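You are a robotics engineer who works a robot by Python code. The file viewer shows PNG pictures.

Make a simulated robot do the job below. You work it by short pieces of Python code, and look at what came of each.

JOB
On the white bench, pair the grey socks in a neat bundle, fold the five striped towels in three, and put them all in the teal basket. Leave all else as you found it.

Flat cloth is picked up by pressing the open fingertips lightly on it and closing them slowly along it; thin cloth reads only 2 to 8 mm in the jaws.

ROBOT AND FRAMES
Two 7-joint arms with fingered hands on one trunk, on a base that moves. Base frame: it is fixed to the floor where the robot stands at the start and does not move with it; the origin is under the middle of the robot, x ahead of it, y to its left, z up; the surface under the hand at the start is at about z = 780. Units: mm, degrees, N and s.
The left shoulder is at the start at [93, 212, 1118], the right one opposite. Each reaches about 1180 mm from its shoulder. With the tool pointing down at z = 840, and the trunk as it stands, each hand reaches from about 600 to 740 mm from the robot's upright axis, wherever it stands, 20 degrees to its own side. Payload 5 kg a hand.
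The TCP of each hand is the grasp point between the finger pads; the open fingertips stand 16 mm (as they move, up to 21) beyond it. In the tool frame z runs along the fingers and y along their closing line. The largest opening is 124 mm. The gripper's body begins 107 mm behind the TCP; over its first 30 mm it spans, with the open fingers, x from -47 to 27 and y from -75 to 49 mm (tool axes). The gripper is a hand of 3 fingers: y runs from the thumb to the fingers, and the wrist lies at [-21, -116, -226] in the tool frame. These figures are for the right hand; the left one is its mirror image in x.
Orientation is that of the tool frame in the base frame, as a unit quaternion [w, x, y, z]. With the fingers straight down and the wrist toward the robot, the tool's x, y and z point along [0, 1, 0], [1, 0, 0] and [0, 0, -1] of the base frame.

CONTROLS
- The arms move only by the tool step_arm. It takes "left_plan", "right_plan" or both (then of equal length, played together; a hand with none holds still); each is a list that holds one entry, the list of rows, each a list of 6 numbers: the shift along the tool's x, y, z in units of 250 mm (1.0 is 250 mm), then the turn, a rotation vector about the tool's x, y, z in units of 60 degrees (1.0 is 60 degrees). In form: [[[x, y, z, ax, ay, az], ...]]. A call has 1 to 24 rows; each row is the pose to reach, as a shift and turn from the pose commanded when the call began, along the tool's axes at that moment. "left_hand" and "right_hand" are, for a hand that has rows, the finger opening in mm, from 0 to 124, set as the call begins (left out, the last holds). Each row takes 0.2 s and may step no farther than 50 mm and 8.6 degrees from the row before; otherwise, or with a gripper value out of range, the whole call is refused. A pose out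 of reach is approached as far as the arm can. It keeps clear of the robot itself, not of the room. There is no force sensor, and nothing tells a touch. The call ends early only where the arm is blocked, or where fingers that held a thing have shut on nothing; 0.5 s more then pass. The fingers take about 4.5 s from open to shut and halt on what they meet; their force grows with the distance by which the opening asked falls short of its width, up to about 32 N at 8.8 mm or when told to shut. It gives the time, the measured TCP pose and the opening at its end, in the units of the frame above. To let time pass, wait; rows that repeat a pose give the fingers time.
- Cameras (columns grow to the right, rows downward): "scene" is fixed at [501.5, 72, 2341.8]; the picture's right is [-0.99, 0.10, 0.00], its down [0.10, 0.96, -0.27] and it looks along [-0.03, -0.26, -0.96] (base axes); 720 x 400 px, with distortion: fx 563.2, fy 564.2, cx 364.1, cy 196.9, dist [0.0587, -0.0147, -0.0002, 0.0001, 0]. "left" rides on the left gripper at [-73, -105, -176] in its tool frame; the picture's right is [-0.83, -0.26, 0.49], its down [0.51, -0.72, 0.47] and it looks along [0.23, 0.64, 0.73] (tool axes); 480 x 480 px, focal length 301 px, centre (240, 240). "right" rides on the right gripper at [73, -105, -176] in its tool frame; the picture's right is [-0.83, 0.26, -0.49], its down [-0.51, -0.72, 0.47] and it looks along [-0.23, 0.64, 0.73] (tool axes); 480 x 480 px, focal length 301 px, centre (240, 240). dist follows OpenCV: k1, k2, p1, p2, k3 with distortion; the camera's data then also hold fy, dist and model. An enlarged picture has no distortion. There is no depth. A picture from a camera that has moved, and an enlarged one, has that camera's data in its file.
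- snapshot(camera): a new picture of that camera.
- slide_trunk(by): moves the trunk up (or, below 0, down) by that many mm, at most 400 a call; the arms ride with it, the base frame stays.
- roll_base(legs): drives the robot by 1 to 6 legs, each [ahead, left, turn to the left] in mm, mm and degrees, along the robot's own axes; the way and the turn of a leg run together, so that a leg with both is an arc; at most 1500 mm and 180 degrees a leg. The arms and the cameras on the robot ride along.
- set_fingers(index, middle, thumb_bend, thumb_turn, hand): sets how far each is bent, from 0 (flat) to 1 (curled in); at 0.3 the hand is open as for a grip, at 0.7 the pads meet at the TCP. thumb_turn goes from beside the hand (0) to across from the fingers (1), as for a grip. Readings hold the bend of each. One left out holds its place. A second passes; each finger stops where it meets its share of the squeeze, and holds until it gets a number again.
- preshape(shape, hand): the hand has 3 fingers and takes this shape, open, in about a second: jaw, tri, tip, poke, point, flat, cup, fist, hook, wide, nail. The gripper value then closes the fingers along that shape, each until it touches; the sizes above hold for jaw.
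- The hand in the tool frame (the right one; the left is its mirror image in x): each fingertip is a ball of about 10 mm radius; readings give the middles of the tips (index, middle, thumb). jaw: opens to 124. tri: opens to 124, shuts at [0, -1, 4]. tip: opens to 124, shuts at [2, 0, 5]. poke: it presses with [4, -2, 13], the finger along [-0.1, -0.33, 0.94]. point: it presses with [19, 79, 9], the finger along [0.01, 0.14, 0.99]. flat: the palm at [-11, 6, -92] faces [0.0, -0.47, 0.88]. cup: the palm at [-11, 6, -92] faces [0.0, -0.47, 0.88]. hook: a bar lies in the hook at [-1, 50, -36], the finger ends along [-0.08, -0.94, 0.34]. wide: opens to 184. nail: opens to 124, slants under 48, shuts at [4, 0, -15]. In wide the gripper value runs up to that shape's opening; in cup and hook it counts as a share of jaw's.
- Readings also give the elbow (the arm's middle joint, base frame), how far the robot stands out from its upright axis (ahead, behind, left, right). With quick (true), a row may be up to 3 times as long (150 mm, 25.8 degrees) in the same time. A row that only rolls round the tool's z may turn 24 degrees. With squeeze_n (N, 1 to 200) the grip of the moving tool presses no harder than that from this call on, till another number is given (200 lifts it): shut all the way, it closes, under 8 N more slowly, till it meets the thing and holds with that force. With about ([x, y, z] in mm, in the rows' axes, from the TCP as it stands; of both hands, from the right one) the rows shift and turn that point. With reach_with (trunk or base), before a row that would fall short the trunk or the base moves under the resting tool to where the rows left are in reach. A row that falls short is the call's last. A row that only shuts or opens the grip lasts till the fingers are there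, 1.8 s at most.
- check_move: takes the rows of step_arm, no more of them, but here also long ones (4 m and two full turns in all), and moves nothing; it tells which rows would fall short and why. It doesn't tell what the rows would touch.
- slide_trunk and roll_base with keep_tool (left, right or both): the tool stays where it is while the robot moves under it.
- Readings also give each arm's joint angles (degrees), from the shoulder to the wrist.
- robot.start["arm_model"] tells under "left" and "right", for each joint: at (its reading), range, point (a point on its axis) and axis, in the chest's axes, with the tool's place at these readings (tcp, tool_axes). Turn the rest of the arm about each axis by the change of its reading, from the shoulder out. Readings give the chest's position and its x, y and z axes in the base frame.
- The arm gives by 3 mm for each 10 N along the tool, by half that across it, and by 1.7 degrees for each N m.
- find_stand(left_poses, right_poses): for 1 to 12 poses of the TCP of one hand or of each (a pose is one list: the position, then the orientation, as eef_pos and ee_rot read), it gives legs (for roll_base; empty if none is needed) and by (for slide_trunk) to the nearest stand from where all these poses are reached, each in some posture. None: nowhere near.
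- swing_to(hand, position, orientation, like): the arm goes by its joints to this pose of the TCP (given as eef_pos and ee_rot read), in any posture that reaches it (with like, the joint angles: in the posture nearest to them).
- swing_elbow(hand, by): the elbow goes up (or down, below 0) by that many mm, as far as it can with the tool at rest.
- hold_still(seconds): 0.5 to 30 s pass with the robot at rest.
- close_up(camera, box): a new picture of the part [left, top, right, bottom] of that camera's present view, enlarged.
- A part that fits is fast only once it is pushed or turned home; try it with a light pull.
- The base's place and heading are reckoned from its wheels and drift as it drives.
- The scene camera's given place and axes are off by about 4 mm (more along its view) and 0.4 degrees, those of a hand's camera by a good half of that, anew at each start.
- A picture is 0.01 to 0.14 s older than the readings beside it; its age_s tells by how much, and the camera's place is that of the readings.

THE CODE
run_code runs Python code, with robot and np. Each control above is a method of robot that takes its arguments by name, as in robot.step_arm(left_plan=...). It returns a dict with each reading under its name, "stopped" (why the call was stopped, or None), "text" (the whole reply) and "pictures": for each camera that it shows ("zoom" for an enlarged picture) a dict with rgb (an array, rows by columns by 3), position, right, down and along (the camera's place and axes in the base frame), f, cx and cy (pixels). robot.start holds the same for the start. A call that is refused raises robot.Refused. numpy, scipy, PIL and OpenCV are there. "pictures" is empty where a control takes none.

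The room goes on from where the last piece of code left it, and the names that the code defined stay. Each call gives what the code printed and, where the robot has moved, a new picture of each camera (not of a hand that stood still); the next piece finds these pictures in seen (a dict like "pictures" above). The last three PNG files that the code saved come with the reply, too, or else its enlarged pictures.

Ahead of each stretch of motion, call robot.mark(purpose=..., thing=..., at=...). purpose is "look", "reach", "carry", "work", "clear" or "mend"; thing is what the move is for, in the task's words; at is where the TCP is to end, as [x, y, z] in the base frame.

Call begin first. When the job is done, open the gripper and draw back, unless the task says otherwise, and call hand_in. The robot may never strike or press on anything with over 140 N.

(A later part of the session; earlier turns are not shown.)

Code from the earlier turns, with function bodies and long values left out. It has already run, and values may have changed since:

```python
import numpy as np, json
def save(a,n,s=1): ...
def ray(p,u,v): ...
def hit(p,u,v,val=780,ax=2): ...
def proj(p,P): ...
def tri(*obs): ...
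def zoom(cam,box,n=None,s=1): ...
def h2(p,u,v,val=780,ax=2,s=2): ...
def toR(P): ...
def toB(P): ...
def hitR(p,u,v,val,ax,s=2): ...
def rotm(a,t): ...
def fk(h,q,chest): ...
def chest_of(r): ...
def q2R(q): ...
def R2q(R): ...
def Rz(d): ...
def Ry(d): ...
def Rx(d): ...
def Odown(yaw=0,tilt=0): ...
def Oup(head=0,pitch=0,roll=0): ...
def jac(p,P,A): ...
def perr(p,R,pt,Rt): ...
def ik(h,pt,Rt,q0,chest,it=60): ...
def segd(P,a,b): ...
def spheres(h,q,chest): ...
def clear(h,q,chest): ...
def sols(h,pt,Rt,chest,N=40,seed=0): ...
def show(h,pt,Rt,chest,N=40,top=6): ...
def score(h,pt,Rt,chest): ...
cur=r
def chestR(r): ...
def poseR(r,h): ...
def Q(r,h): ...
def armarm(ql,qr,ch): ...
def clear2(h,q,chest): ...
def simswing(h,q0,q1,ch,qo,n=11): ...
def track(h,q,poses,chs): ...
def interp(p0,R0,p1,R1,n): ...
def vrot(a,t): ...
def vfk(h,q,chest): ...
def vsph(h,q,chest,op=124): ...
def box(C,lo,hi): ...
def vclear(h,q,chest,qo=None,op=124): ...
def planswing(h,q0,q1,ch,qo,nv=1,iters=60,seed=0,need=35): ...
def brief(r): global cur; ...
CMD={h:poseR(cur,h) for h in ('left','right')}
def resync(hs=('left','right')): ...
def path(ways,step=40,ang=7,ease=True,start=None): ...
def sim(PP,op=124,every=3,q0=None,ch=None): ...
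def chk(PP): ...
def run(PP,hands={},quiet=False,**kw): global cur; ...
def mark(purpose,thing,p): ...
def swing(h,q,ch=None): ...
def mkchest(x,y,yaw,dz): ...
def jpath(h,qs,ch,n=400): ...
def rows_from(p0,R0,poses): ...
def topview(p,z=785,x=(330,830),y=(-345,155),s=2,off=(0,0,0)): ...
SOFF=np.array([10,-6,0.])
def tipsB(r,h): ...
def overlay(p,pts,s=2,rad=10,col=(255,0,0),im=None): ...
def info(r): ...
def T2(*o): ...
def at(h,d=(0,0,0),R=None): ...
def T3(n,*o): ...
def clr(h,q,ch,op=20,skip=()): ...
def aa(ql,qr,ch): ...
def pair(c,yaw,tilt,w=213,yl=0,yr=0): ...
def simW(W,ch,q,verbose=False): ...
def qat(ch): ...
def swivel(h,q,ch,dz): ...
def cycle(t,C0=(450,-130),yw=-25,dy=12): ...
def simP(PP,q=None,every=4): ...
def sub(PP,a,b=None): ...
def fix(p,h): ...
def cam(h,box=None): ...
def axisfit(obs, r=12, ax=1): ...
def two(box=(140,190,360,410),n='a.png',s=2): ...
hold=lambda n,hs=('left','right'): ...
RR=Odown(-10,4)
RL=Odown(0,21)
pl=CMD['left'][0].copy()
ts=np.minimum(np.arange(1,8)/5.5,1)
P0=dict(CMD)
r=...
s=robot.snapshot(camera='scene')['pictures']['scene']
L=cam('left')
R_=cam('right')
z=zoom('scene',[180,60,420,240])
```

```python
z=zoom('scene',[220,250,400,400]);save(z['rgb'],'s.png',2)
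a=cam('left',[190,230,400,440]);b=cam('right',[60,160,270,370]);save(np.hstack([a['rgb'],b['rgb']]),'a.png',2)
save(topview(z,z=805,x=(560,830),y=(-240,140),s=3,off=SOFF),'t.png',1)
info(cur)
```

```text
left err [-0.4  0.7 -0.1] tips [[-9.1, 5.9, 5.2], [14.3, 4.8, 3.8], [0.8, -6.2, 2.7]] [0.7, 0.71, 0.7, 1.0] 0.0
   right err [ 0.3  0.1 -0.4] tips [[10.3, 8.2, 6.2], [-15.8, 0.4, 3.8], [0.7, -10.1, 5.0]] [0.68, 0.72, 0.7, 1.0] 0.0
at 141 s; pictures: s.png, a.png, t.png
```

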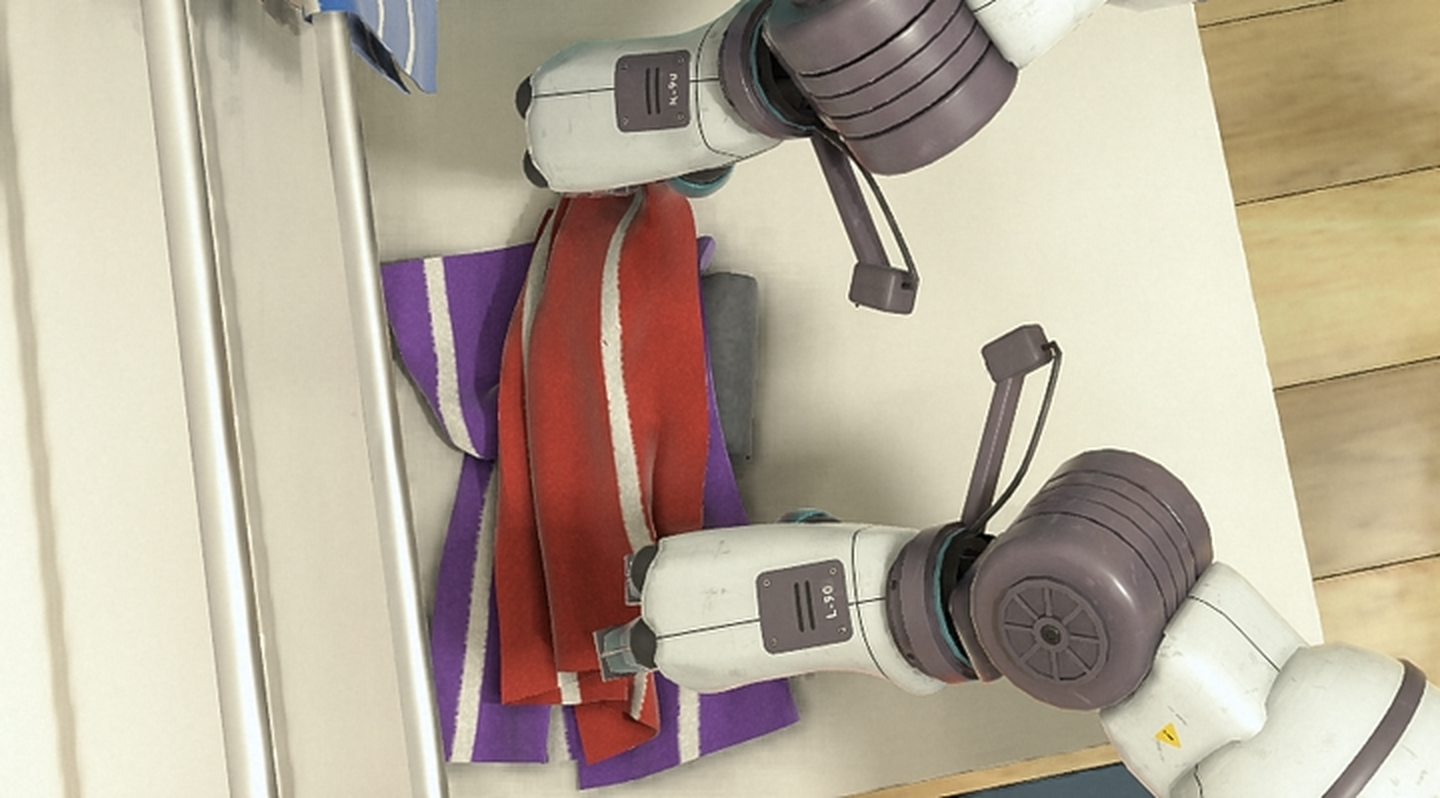

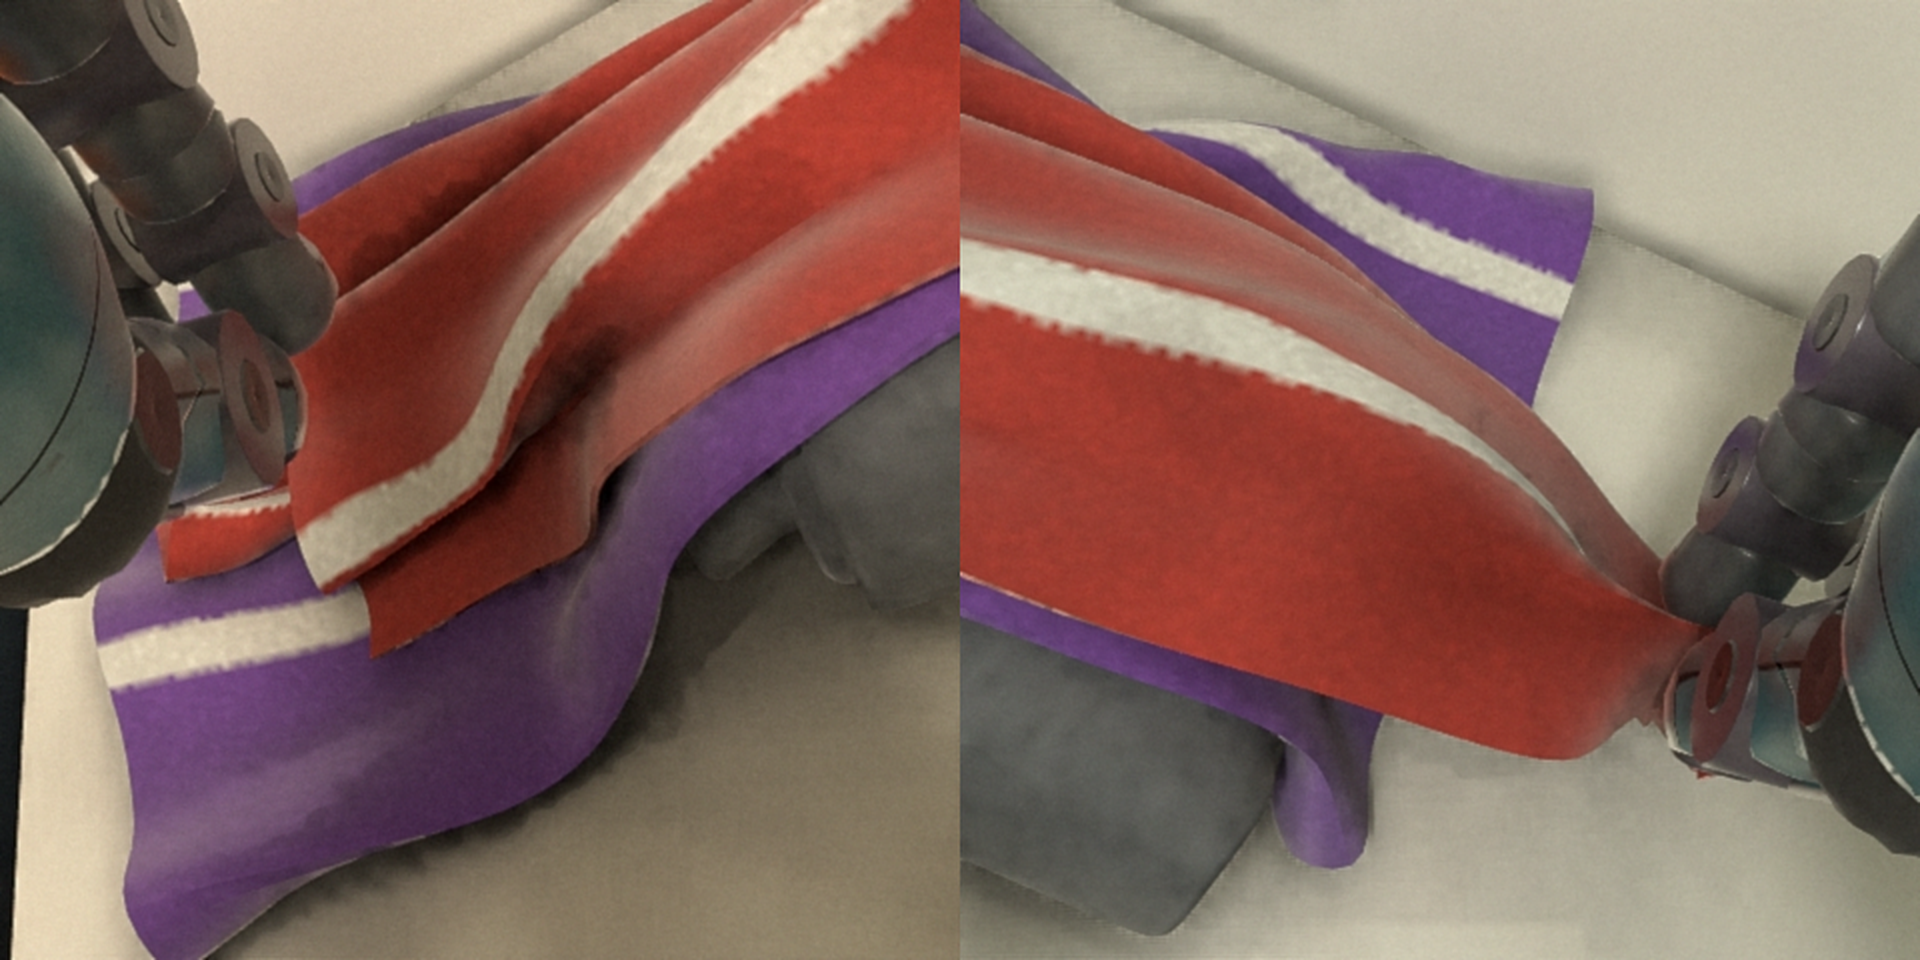

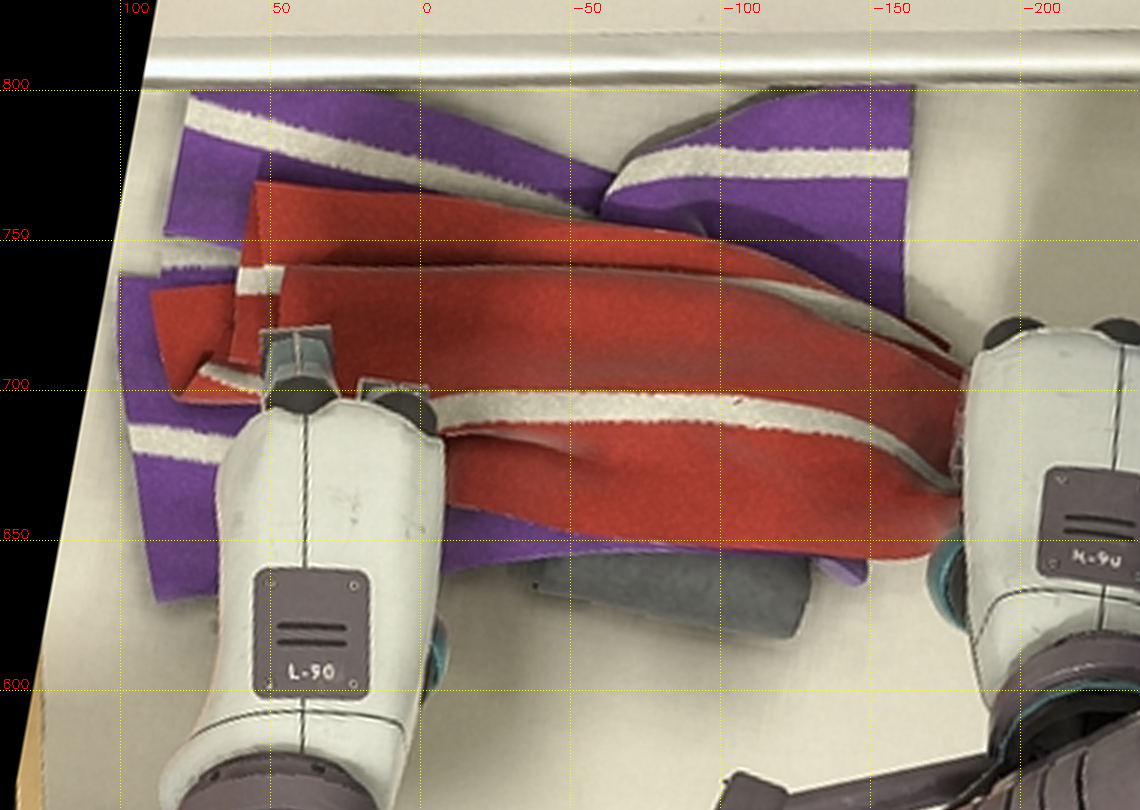

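```python
for n,(u,v) in dict(crestL=(325,590),stripeLtop=(297,535),crest2=(490,470),crest3=(530,400),crest4=(580,285),hemL=(372,657),hem2=(585,545),hem3=(605,480),edgefar=(300,365),low1=(167,580),low2=(160,520),purpS=(110,690)).items():
    print(n,[np.round(hitR(a,u,v,zz,2)).astype(int).tolist() for zz in (800,810,820,830,840)])
```

```text
crestL [[679, 50, 800], [670, 45, 810], [662, 40, 820], [653, 35, 830], [645, 30, 840]]
stripeLtop [[694, 54, 800], [684, 49, 810], [675, 44, 820], [666, 38, 830], [657, 33, 840]]
crest2 [[687, 12, 800], [678, 9, 810], [669, 6, 820], [660, 3, 830], [651, 0, 840]]
crest3 [[698, 1, 800], [688, -2, 810], [679, -4, 820], [669, -6, 830], [660, -9, 840]]
crest4 [[718, -17, 800], [708, -18, 810], [698, -20, 820], [687, -21, 830], [677, -23, 840]]
hemL [[662, 42, 800], [654, 38, 810], [646, 33, 820], [639, 29, 830], [631, 24, 840]]
hem2 [[664, 0, 800], [656, -2, 810], [648, -5, 820], [641, -7, 830], [633, -9, 840]]
hem3 [[674, -7, 800], [666, -9, 810], [657, -11, 820], [649, -13, 830], [641, -15, 840]]
edgefar [[737, 47, 800], [725, 43, 810], [714, 38, 820], [702, 33, 830], [691, 28, 840]]
low1 [[698, 85, 800], [689, 78, 810], [679, 71, 820], [670, 65, 830], [661, 58, 840]]
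low2 [[714, 86, 800], [704, 79, 810], [694, 73, 820], [684, 66, 830], [673, 59, 840]]
purpS [[680, 99, 800], [671, 92, 810], [663, 84, 820], [654, 77, 830], [646, 69, 840]]
at 141 s; pictures: none, as the robot has not moved
```

```python
mark('mend','red striped towel, left corner',(620,22,848))
PP=path({'left':[((620,22,848),Odown(0,30))]},step=20,ang=4)
run(PP,hands={'left':44})
a0=a
z=zoom('scene',[240,310,360,400]);save(topview(z,z=815,x=(600,780),y=(-80,120),s=5,off=SOFF),'t.png',1)
a=cam('left',[170,160,380,370]);save(np.hstack([a0['rgb'],a['rgb']]),'a.png',2);info(cur)
```

```text
t 142.2 stopped: None | base [-129.4, -28.4, -20.1] trunk [-558.0, 5.0]
  left pR [618.9  22.9 847. ] z [0.5, -0.0, -0.87] y [0.87, 0.01, 0.5] open 45.1 q [ 15  40 -29 108 -25 -62  75] elb [ 153.  407. 1003.]
  right pR [ 657.9 -178.1  862.8] z [0.07, -0.01, -1.0] y [0.98, -0.17, 0.07] open 0.0 q [ 58   4 -63  70  16 -63  46] elb [ 128. -373. 1076.]
   left err [-1.1  0.9 -1. ] tips [[-8.2, 31.9, 5.0], [15.9, 31.9, 5.1], [0.5, -33.1, 3.4]] [0.56, 0.56, 0.55, 1.0] 45.1
   right err [-0.5 -0.2 -1.4] tips [[10.3, 8.2, 6.2], [-15.8, 0.4, 3.8], [0.7, -10.1, 5.0]] [0.68, 0.72, 0.7, 1.0] 0.0
at 143 s; pictures: scene, left, t.png, a.png
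```

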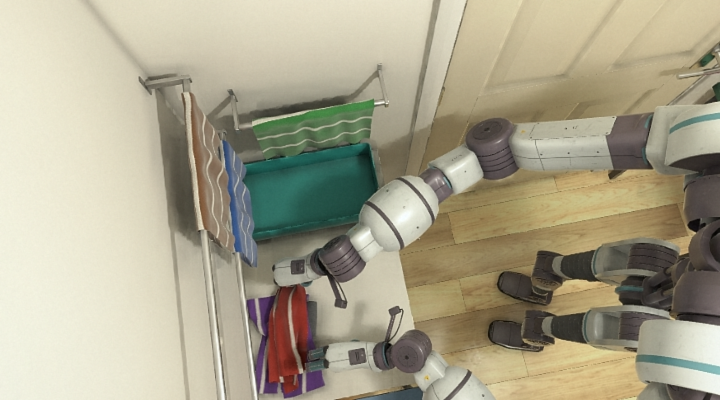

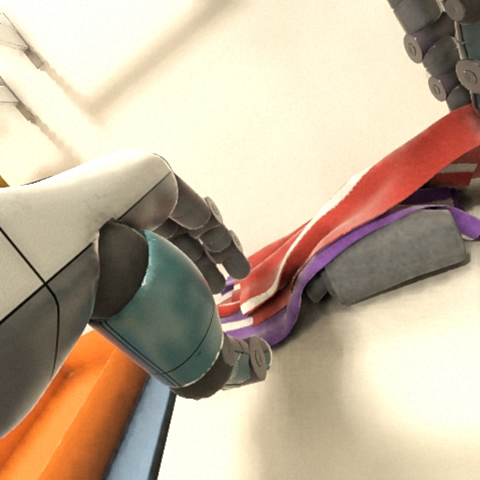

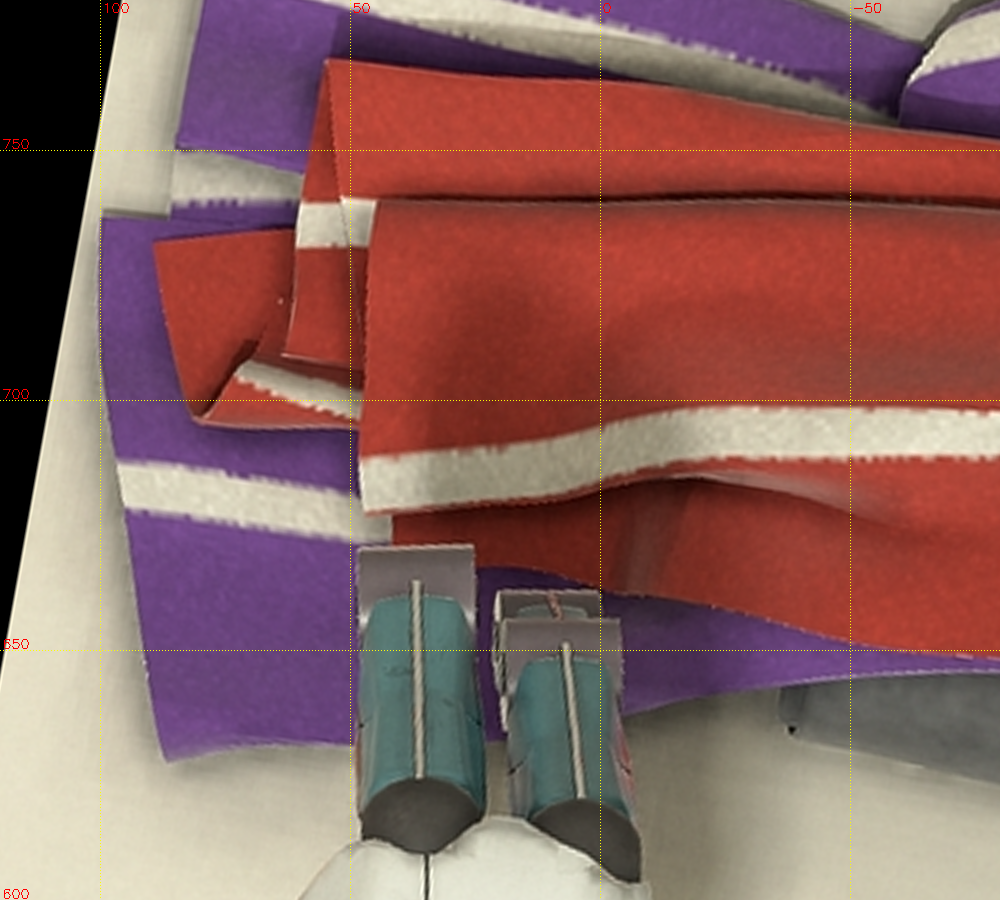

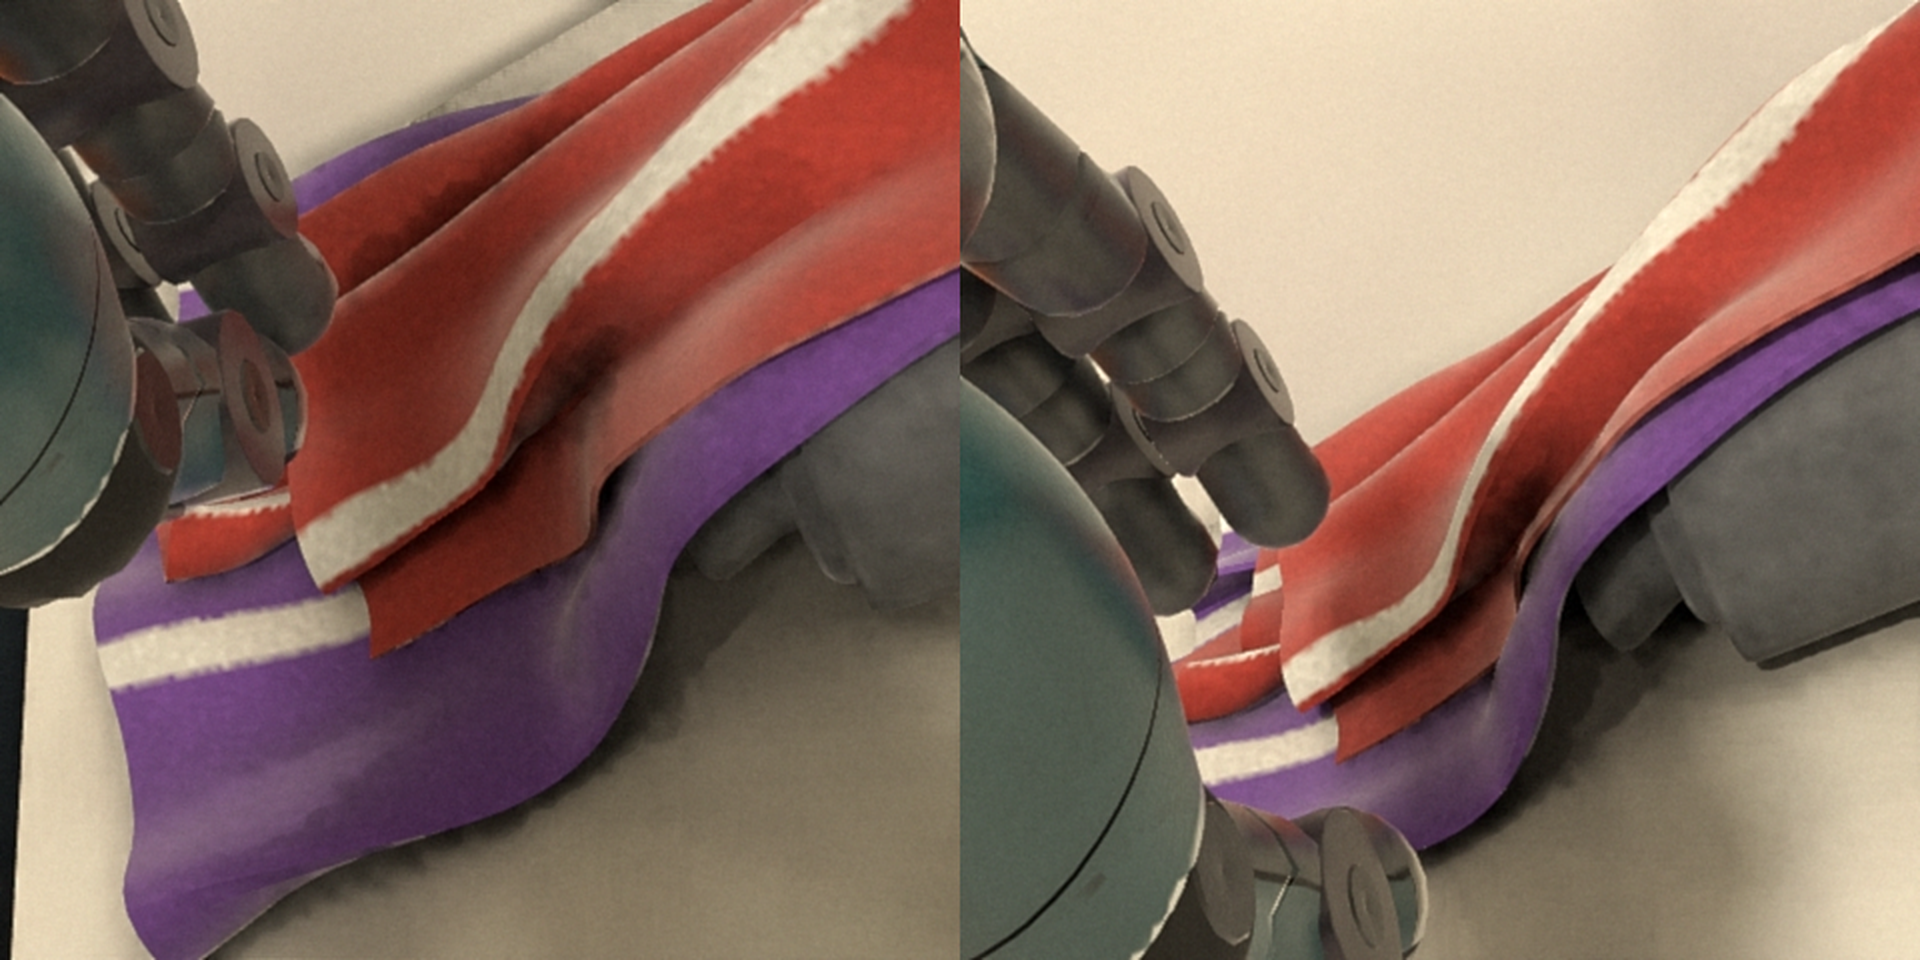

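```python
T3('crestL',(a0,325,592),(a,1300-960,709));T3('hemL',(a0,372,657),(a,1340-960,762));T3('stripeTop',(a0,297,535),(a,1283-960,668));T3('hem2',(a0,585,545),(a,1497-960,660))
T3('purp/red',(a0,366,638),(a,1337-960,747))
print(hitR(a,1300-960,709,677,0),hitR(a0,325,592,677,0),hitR(a,1283-960,668,688,0),hitR(a,1445-960,600,681,0),hitR(a,1340-960,762,665,0))
```

```text
crestL         [679.   49.5 799.3] [0.4, 0.4]
hemL           [669.   46.1 790.2] [0.7, 0.7]
stripeTop      [691.   51.9 802.8] [0.5, 0.5]
hem2           [666.4   3.1 796.2] [2.1, 2.1]
purp/red       [672.1  45.9 791.6] [0.8, 0.8]
[677.   48.3 800.5] [677.   48.8 801.6] [688.   50.2 804.5] [681.   10.5 804.6] [665.   43.6 792.9]
at 143 s; pictures: none, as the robot has not moved
```

```python
for u,v,X in [(1335,495,740),(1400,445,740),(1500,365,740),(1280,560,715),(1325,440,767),(1243,625,709),(1180,715,695),(1195,662,703)]:
    print(X,hitR(a,u-960,v,X,0))
print(hitR(a,1280-960,560,47,1),hitR(a,1281-960,620,48,1))
```

```text
740 [740.   32.6 809.6]
740 [740.   12.1 812.5]
740 [740.  -18.5 817.6]
715 [715.   45.3 813.9]
767 [767.   33.5 812.2]
709 [709.   59.9 807.1]
695 [695.   79.5 802.4]
703 [703.   72.2 807.9]
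[719.7  47.  811.5] [699.   48.  808.9]
at 143 s; pictures: none, as the robot has not moved
```

```python
mark('mend','red striped towel, left corner',(692,24,813))
R18=Odown(0,18)
PP=path({'left':[((680,24,838),Odown(0,20)),((691,24,826),R18),((692,24,813),R18)]},step=18,ang=4)
run(PP,hands={'left':38});info(cur);print(toR(tipsB(cur,'left')))
a=cam('left',[170,200,340,370]);save(a['rgb'],'a.png',2)
```

```text
t 145.1 stopped: None | base [-129.4, -28.4, -20.1] trunk [-558.0, 5.0]
  left pR [690.6  24.3 813.2] z [0.31, -0.0, -0.95] y [0.95, 0.01, 0.31] open 35.0 q [ 25  39 -31  94  -6 -59  65] elb [ 214.  373. 1019.]
  right pR [ 657.7 -178.   863.2] z [0.07, -0.01, -1.0] y [0.98, -0.17, 0.07] open 0.0 q [ 58   4 -63  70  16 -63  46] elb [ 128. -372. 1077.]
   left err [-1.4  0.3  0.2] tips [[-9.0, 28.0, 5.0], [14.8, 28.4, 4.4], [-0.1, -29.1, 3.7]] [0.58, 0.58, 0.59, 1.0] 35.0
   right err [-0.7 -0.2 -1. ] tips [[10.3, 8.2, 6.2], [-15.8, 0.4, 3.8], [0.7, -10.1, 5.0]] [0.68, 0.72, 0.7, 1.0] 0.0
[[718.9  15.5 817.1]
 [718.9  39.3 817.7]
 [664.1  24.  800.7]]
at 145 s; pictures: scene, left, a.png
```

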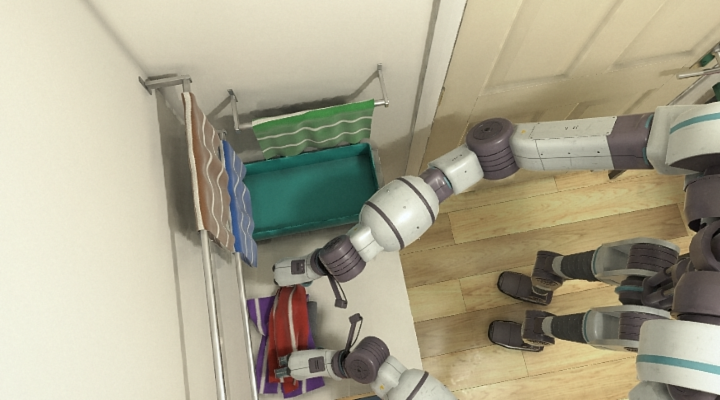

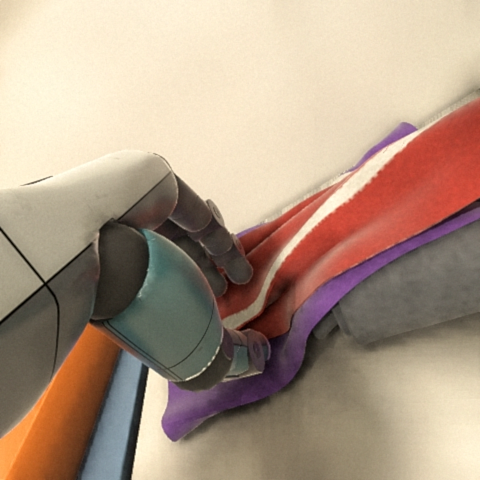

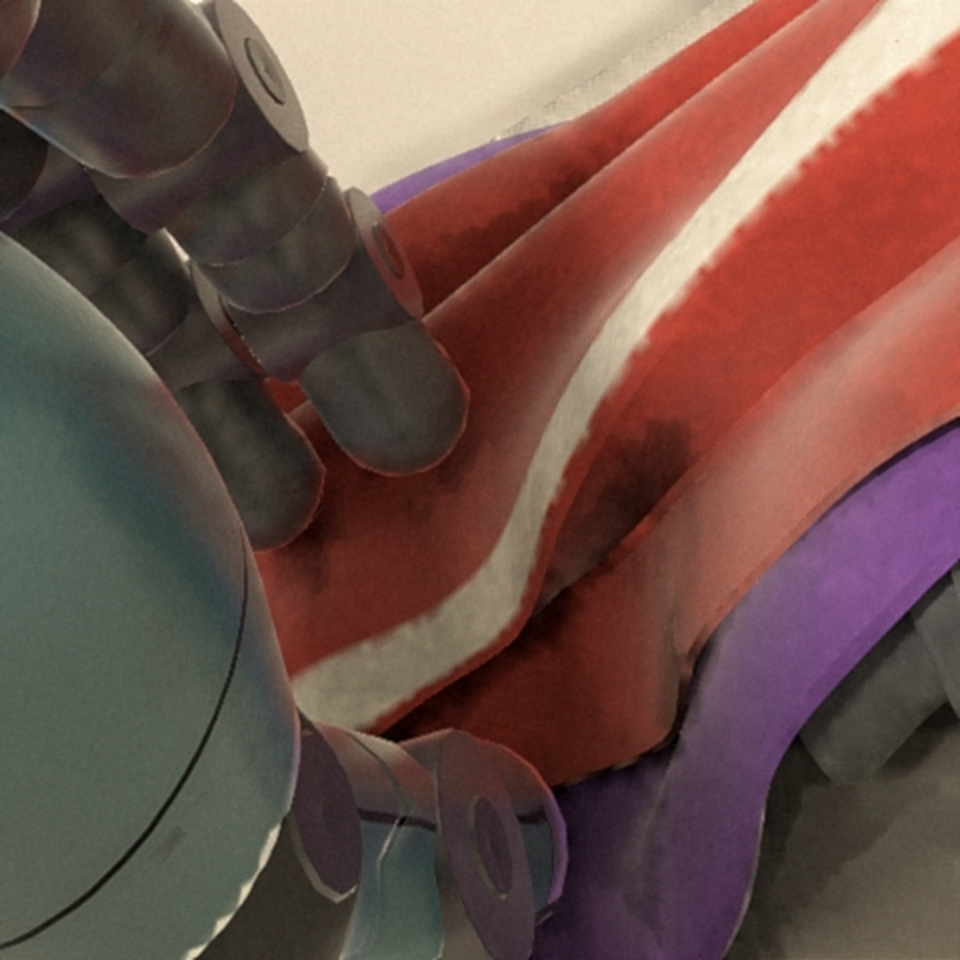

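```python
mark('mend','red striped towel, left corner',(677,24,805))
p0=np.array((692,24,810.));y=R18[:,1]
run({'left':[(p0,R18)]*1},quiet=True)
PP={'left':[(p0-y*d,R18) for d in (2,4.5,7,9,10)]}
run(PP,hands={'left':16},squeeze_n=8);info(cur);print(toR(tipsB(cur,'left')))
a=cam('left',[170,200,340,370]);save(a['rgb'],'a.png',2)
```

```text
t 147.3 stopped: None | base [-129.3, -28.4, -20.1] trunk [-558.0, 5.0]
  left pR [681.4  24.3 807. ] z [0.31, -0.0, -0.95] y [0.95, 0.01, 0.31] open 13.2 q [ 24  39 -31  95  -7 -59  66] elb [ 207.  375. 1016.]
  right pR [ 658.4 -178.3  863.8] z [0.07, -0.01, -1.0] y [0.98, -0.17, 0.07] open 0.0 q [ 58   4 -63  70  16 -63  46] elb [ 128. -372. 1077.]
   left err [-1.1  0.3  0.1] tips [[-7.6, 10.6, 4.4], [15.0, 13.7, 3.4], [-0.1, -13.2, 2.4]] [0.7, 0.68, 0.65, 1.0] 13.2
   right err [ 0.1 -0.4 -0.4] tips [[10.3, 8.2, 6.2], [-15.8, 0.4, 3.8], [0.7, -10.1, 5.0]] [0.68, 0.72, 0.7, 1.0] 0.0
[[692.9  16.8 806.1]
 [695.4  39.4 807.9]
 [669.6  24.1 800.6]]
at 147 s; pictures: scene, left, a.png
```

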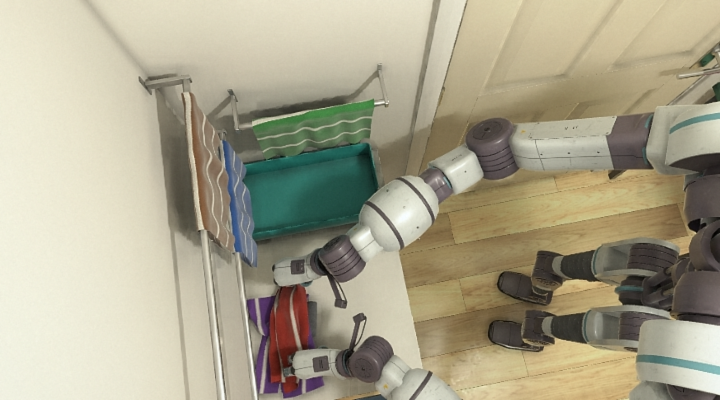

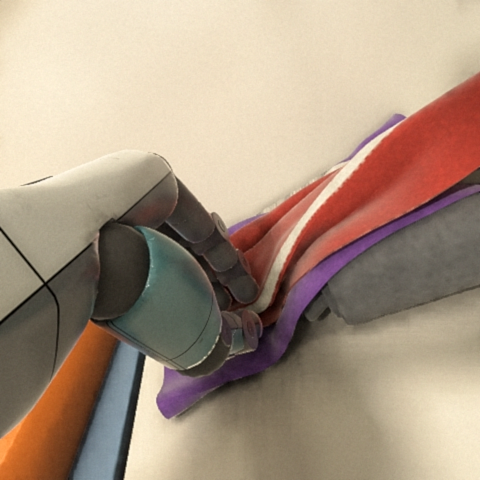

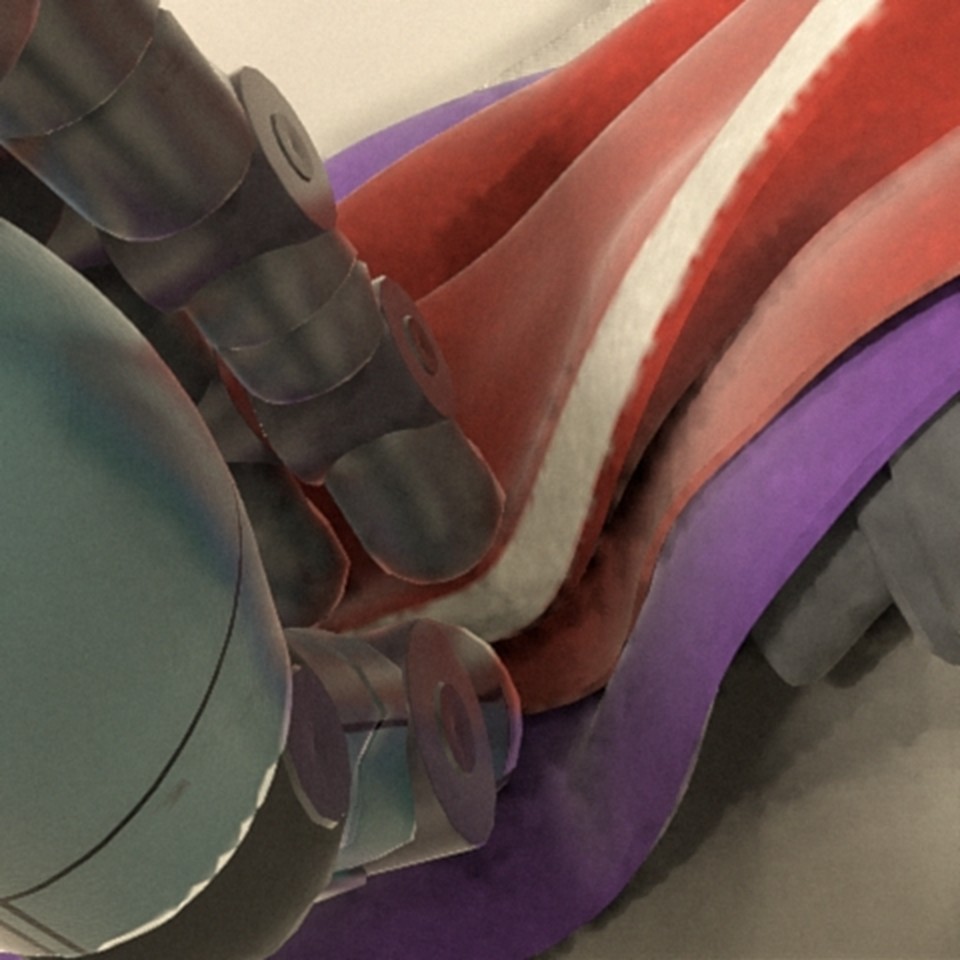

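```python
p1=CMD['left'][0]+np.array([0,0,-2.])
run({'left':[(p1,R18)]*4},hands={'left':0},squeeze_n=12,quiet=True);info(cur)
run({'left':[(p1+np.array([0,0,d]),R18) for d in (3,7,12,18,25,32)]},squeeze_n=25);info(cur)
a=cam('left',[170,200,340,370]);save(a['rgb'],'a.png',2)
```

```text
left err [-1.2  0.3  0.5] tips [[-8.5, 6.8, 3.5], [14.6, 8.5, 2.5], [-0.4, -8.5, 1.2]] [0.71, 0.71, 0.69, 1.0] 2.9
   right err [ 0.  -0.4 -0.2] tips [[10.3, 8.2, 6.2], [-15.8, 0.4, 3.8], [0.7, -10.1, 5.0]] [0.68, 0.72, 0.7, 1.0] 0.0
!! time_s: 153.3
left_eef_pos: [677.7, 78.0, 836.5]
left_ee_rot: [0.108, 0.668, 0.727, 0.114]
left_opening: 0.0
left_shape: jaw
left_bend: [0.71, 0.71, 0.74, 1.0]
left_fingertips: [[-9.2, 1.6, 3.8], [15.2, 5.8, 3.6], [3.6, -0.4, -1.8]]
left_joint angles: [24.7, 40.1, -29.8, 97.8, -4.7, -61.6, 64.4]
left_elbow: [181.0, 396.0, 1022.0]
right_eef_pos: [670.3, -126.0, 863.6]
right_ee_rot: [0.026, 0.74, 0.671, 0.023]
right_opening: 0.0
right_shape: jaw
right_bend: [0.68, 0.72, 0.7, 1.0]
right_fingertips: [[10.3, 8.2, 6.2], [-15.8, 0.4, 3.8], [0.7, -10.1, 5.0]]
right_joint angles: [57.6, 4.0, -62.8, 69.9, 16.3, -63.1, 45.5]
right_elbow: [157.1, -361.0, 1076.9]
left joints allow a turn about the tool's z of: [240.0, -40.0]
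trunk travel left (down, up): [-559.0, 5.0]
robot x, y, heading: [-129.4, -28.4, -20.1]
stands out: [840.0, 260.0, 600.0, 310.0]
chest position: [-141.1, -25.2, 1377.6]
chest axes: [[0.9302, -0.34, -0.1386], [0.3433, 0.9392, 0.0], [0.1302, -0.0476, 0.9904]]
stopped in row 6 (left hand): the held thing left the tool; the commanded pose is now the measured one
t 153.3 stopped: stopped in row 6 (left hand): the held thing left the tool; the commanded pose is now the measured one | base [-129.4, -28.4, -20.1] trunk [-559.0, 5.0]
  left pR [681.7  24.6 836.5] z [0.31, -0.0, -0.95] y [0.95, 0.01, 0.31] open 0.0 q [ 25  40 -30  98  -5 -62  64] elb [ 212.  381. 1022.]
  right pR [ 658.3 -178.2  863.6] z [0.07, -0.01, -1.0] y [0.98, -0.17, 0.07] open 0.0 q [ 58   4 -63  70  16 -63  46] elb [ 128. -372. 1077.]
Traceback (most recent call last):
  File "code85", line 3, in <module>
    run({'left':[(p1+np.array([0,0,d]),R18) for d in (3,7,12,18,25,32)]},squeeze_n=25);info(cur)
    ~~~^^^^^^^^^^^^^^^^^^^^^^^^^^^^^^^^^^^^^^^^^^^^^^^^^^^^^^^^^^^^^^^^^^^^^^^^^^^^^^^
  File "code20", line 46, in run
    print('!!',r['text']);resync(list(PP));brief(r);raise RuntimeError('stopped')
                                                    ^^^^^^^^^^^^^^^^^^^^^^^^^^^^^
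RuntimeError: stopped
at 153 s; pictures: scene, left
```

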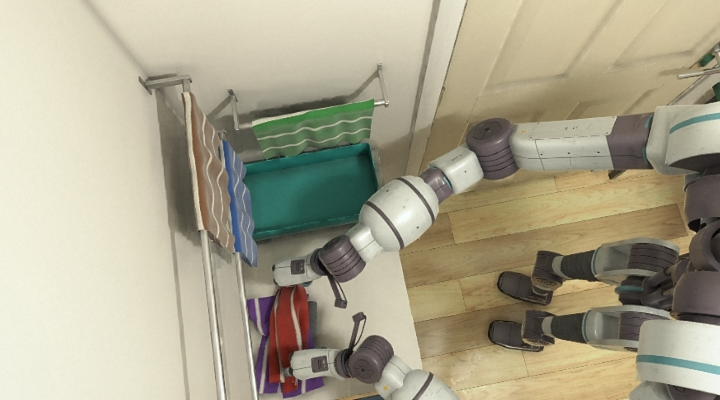

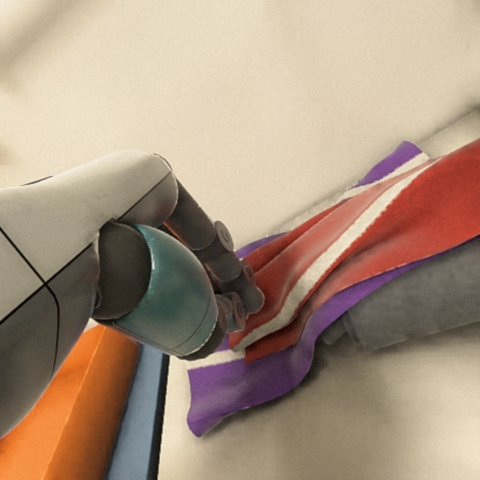

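```python
resync()
W={'right':[((620,-150,950),Odown(-10,10)),((520,-80,1020),Odown(-10,15)),((420,-50,1020),Odown(-10,15))],
   'left':[((650,90,890),Odown(-8,20)),((560,150,905),Odown(-15,20)),((470,170,905),Odown(-20,20))]}
PP=path(W,step=30);q=simP(PP)
W2={'right':[((425,-140,965),Odown(-10,12)),((435,-205,880),Odown(-10,10)),((440,-225,810),Odown(-10,8))],'left':[((470,130,890),Odown(-15,16)),((470,70,865),Odown(-10,12)),((470,30,850),Odown(-10,10))]}
P2=path(W2,step=30,start={h:PP[h][-1] for h in PP});simP(P2,q)
a=cam('left',[150,170,360,380]);b=cam('right',[150,210,290,350]);save(np.hstack([a['rgb'],b['rgb']]),'a.png',2)
```

```text
sim n 14 e 0 clear (64, 'frame', 'elbow', 'r', 4) lim (15, 'l', 4, 12) arms (37, 'cam', 'cam', 0) |q6|min 42
    [-31  74   0 129 -10 -42  84] [ 49  10 -70 120  -2 -97  60] Relb [  60. -399. 1026.]
sim n 12 e 0 clear (-19, 'wallY', 'elbow', 'r', 8) lim (14, 'l', 4, 0) arms (74, 'cam', 'cam', 11) |q6|min 43
    [  8  50 -29 125   0 -70  65] [ 42  27 -67 105   5 -66  58] Relb [ -57. -493. 1017.]
at 154 s; pictures: a.png
```

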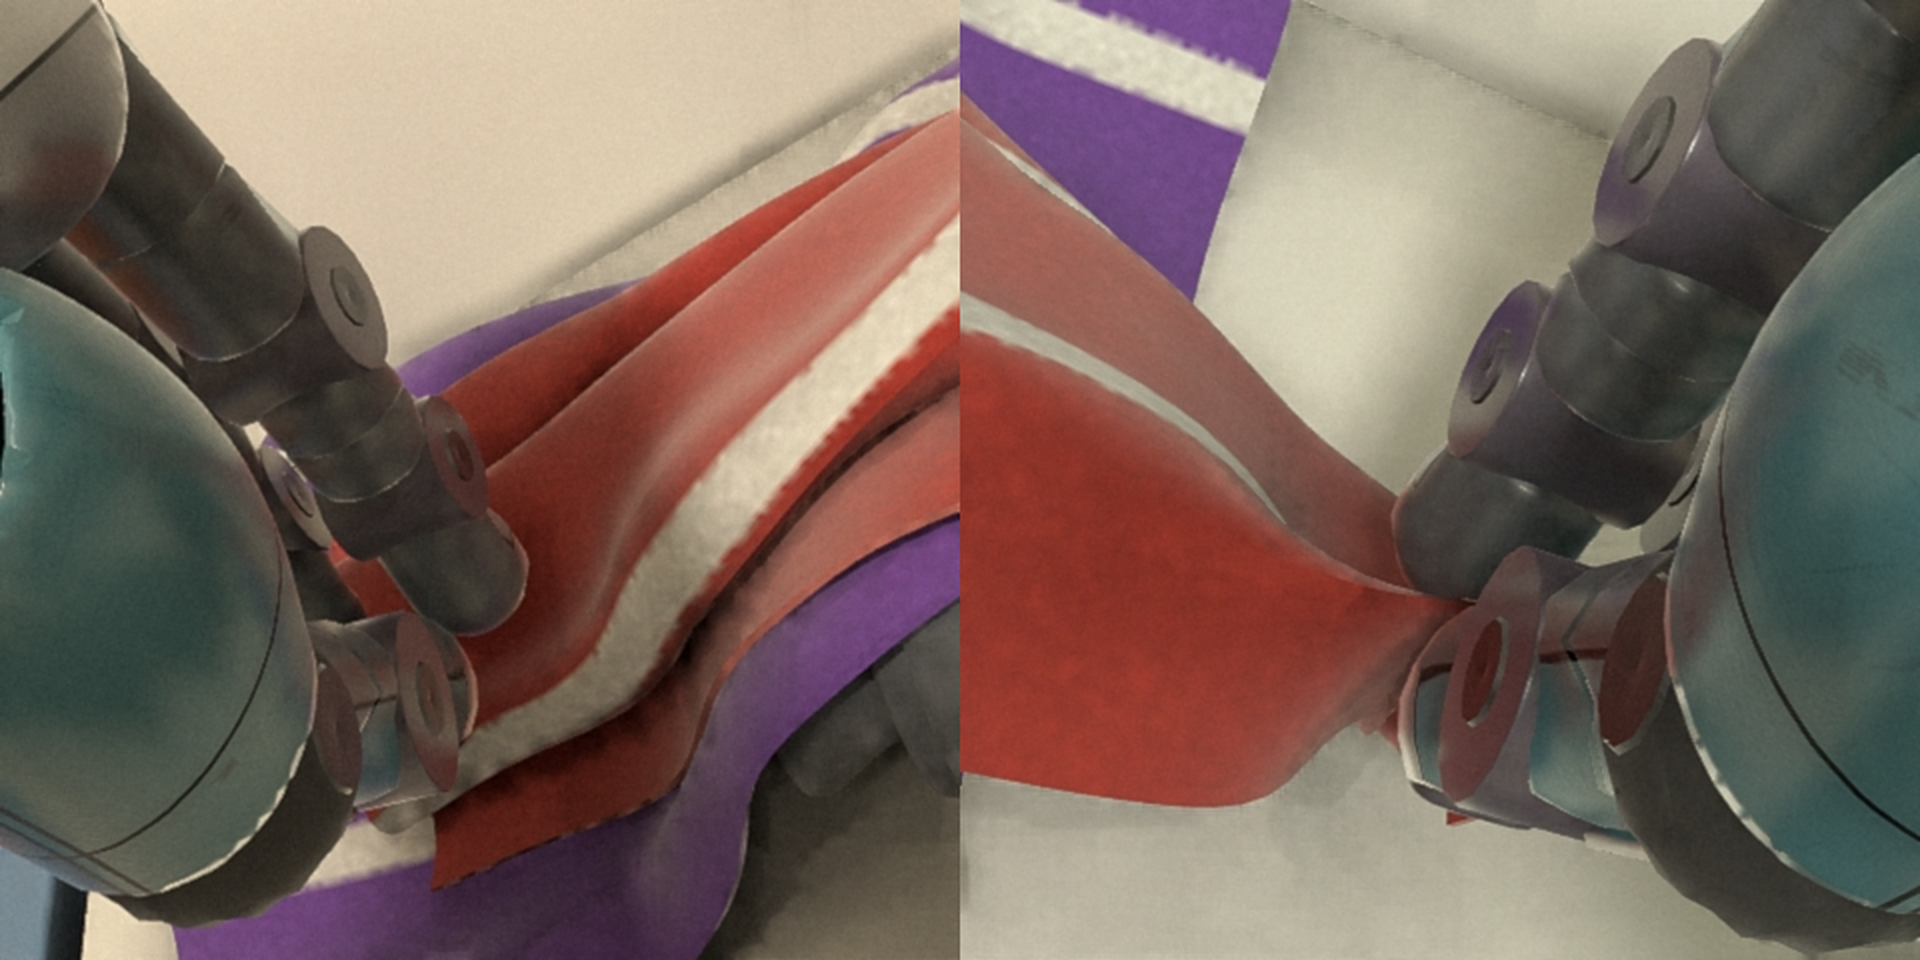

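```python
W={'right':[((620,-150,950),Odown(-14,10)),((520,-80,1015),Odown(-20,18)),((425,-55,1015),Odown(-22,22))],
   'left':[((650,80,885),Odown(-3,18)),((580,125,900),Odown(-6,18)),((520,135,900),Odown(-8,18))]}
PP=path(W,step=30);q=simP(PP)
W2={'right':[((425,-140,965),Odown(-25,18)),((435,-200,880),Odown(-25,12)),((440,-220,810),Odown(-25,8))],'left':[((500,110,890),Odown(-8,16)),((490,70,865),Odown(-10,12)),((480,30,850),Odown(-10,10))]}
P2=path(W2,step=30,start={h:PP[h][-1] for h in PP});q2=simP(P2,q)
```

```text
sim n 14 e 0 clear (73, 'frame', 'elbow', 'r', 3) lim (12, 'r', 6, 13) arms (36, 'cam', 'cam', 0) |q6|min 59
    [ -4  64 -17 126  -1 -59  74] [  48    8  -74  118  -16 -103   68] Relb [  62. -374. 1015.]
sim n 12 e 0 clear (13, 'wallY', 'elbow', 'r', 8) lim (13, 'r', 6, 0) arms (46, 'cam', 'cam', 11) |q6|min 59
    [  9  50 -29 124   1 -69  65] [ 41  23 -68 104  -3 -79  70] Relb [ -40. -464. 1003.]
at 154 s; pictures: none, as the robot has not moved
```

```python
mark('mend','red striped towel',(425,-55,1015))
run(PP,hands={'left':50});info(cur)
z=zoom('scene',[230,250,420,400]);save(z['rgb'],'s.png',2)
L=cam('left');R_=cam('right');save(np.hstack([L['rgb'],R_['rgb']]),'a.png',2)
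```

```text
t 157.1 stopped: None | base [-129.4, -28.3, -20.1] trunk [-559.0, 5.0]
  left pR [520.  135.3 900.1] z [0.31, -0.05, -0.95] y [0.94, -0.13, 0.31] open 48.6 q [ -4  63 -16 126  -1 -59  74] elb [ 126.  560. 1147.]
  right pR [ 424.8  -55.1 1014.7] z [0.35, -0.14, -0.93] y [0.86, -0.35, 0.37] open 0.0 q [  48    8  -74  118  -16 -103   68] elb [  61. -373. 1014.]
   left err [0.  0.3 0.1] tips [[-9.7, 35.0, 4.7], [15.9, 35.3, 4.9], [0.5, -35.4, 3.4]] [0.54, 0.54, 0.55, 1.0] 48.6
   right err [-0.2 -0.1 -0.3] tips [[10.2, 7.6, 6.7], [-15.8, 0.4, 3.8], [0.7, -10.1, 5.0]] [0.68, 0.72, 0.7, 1.0] 0.0
at 158 s; pictures: scene, right, left, s.png, a.png
```

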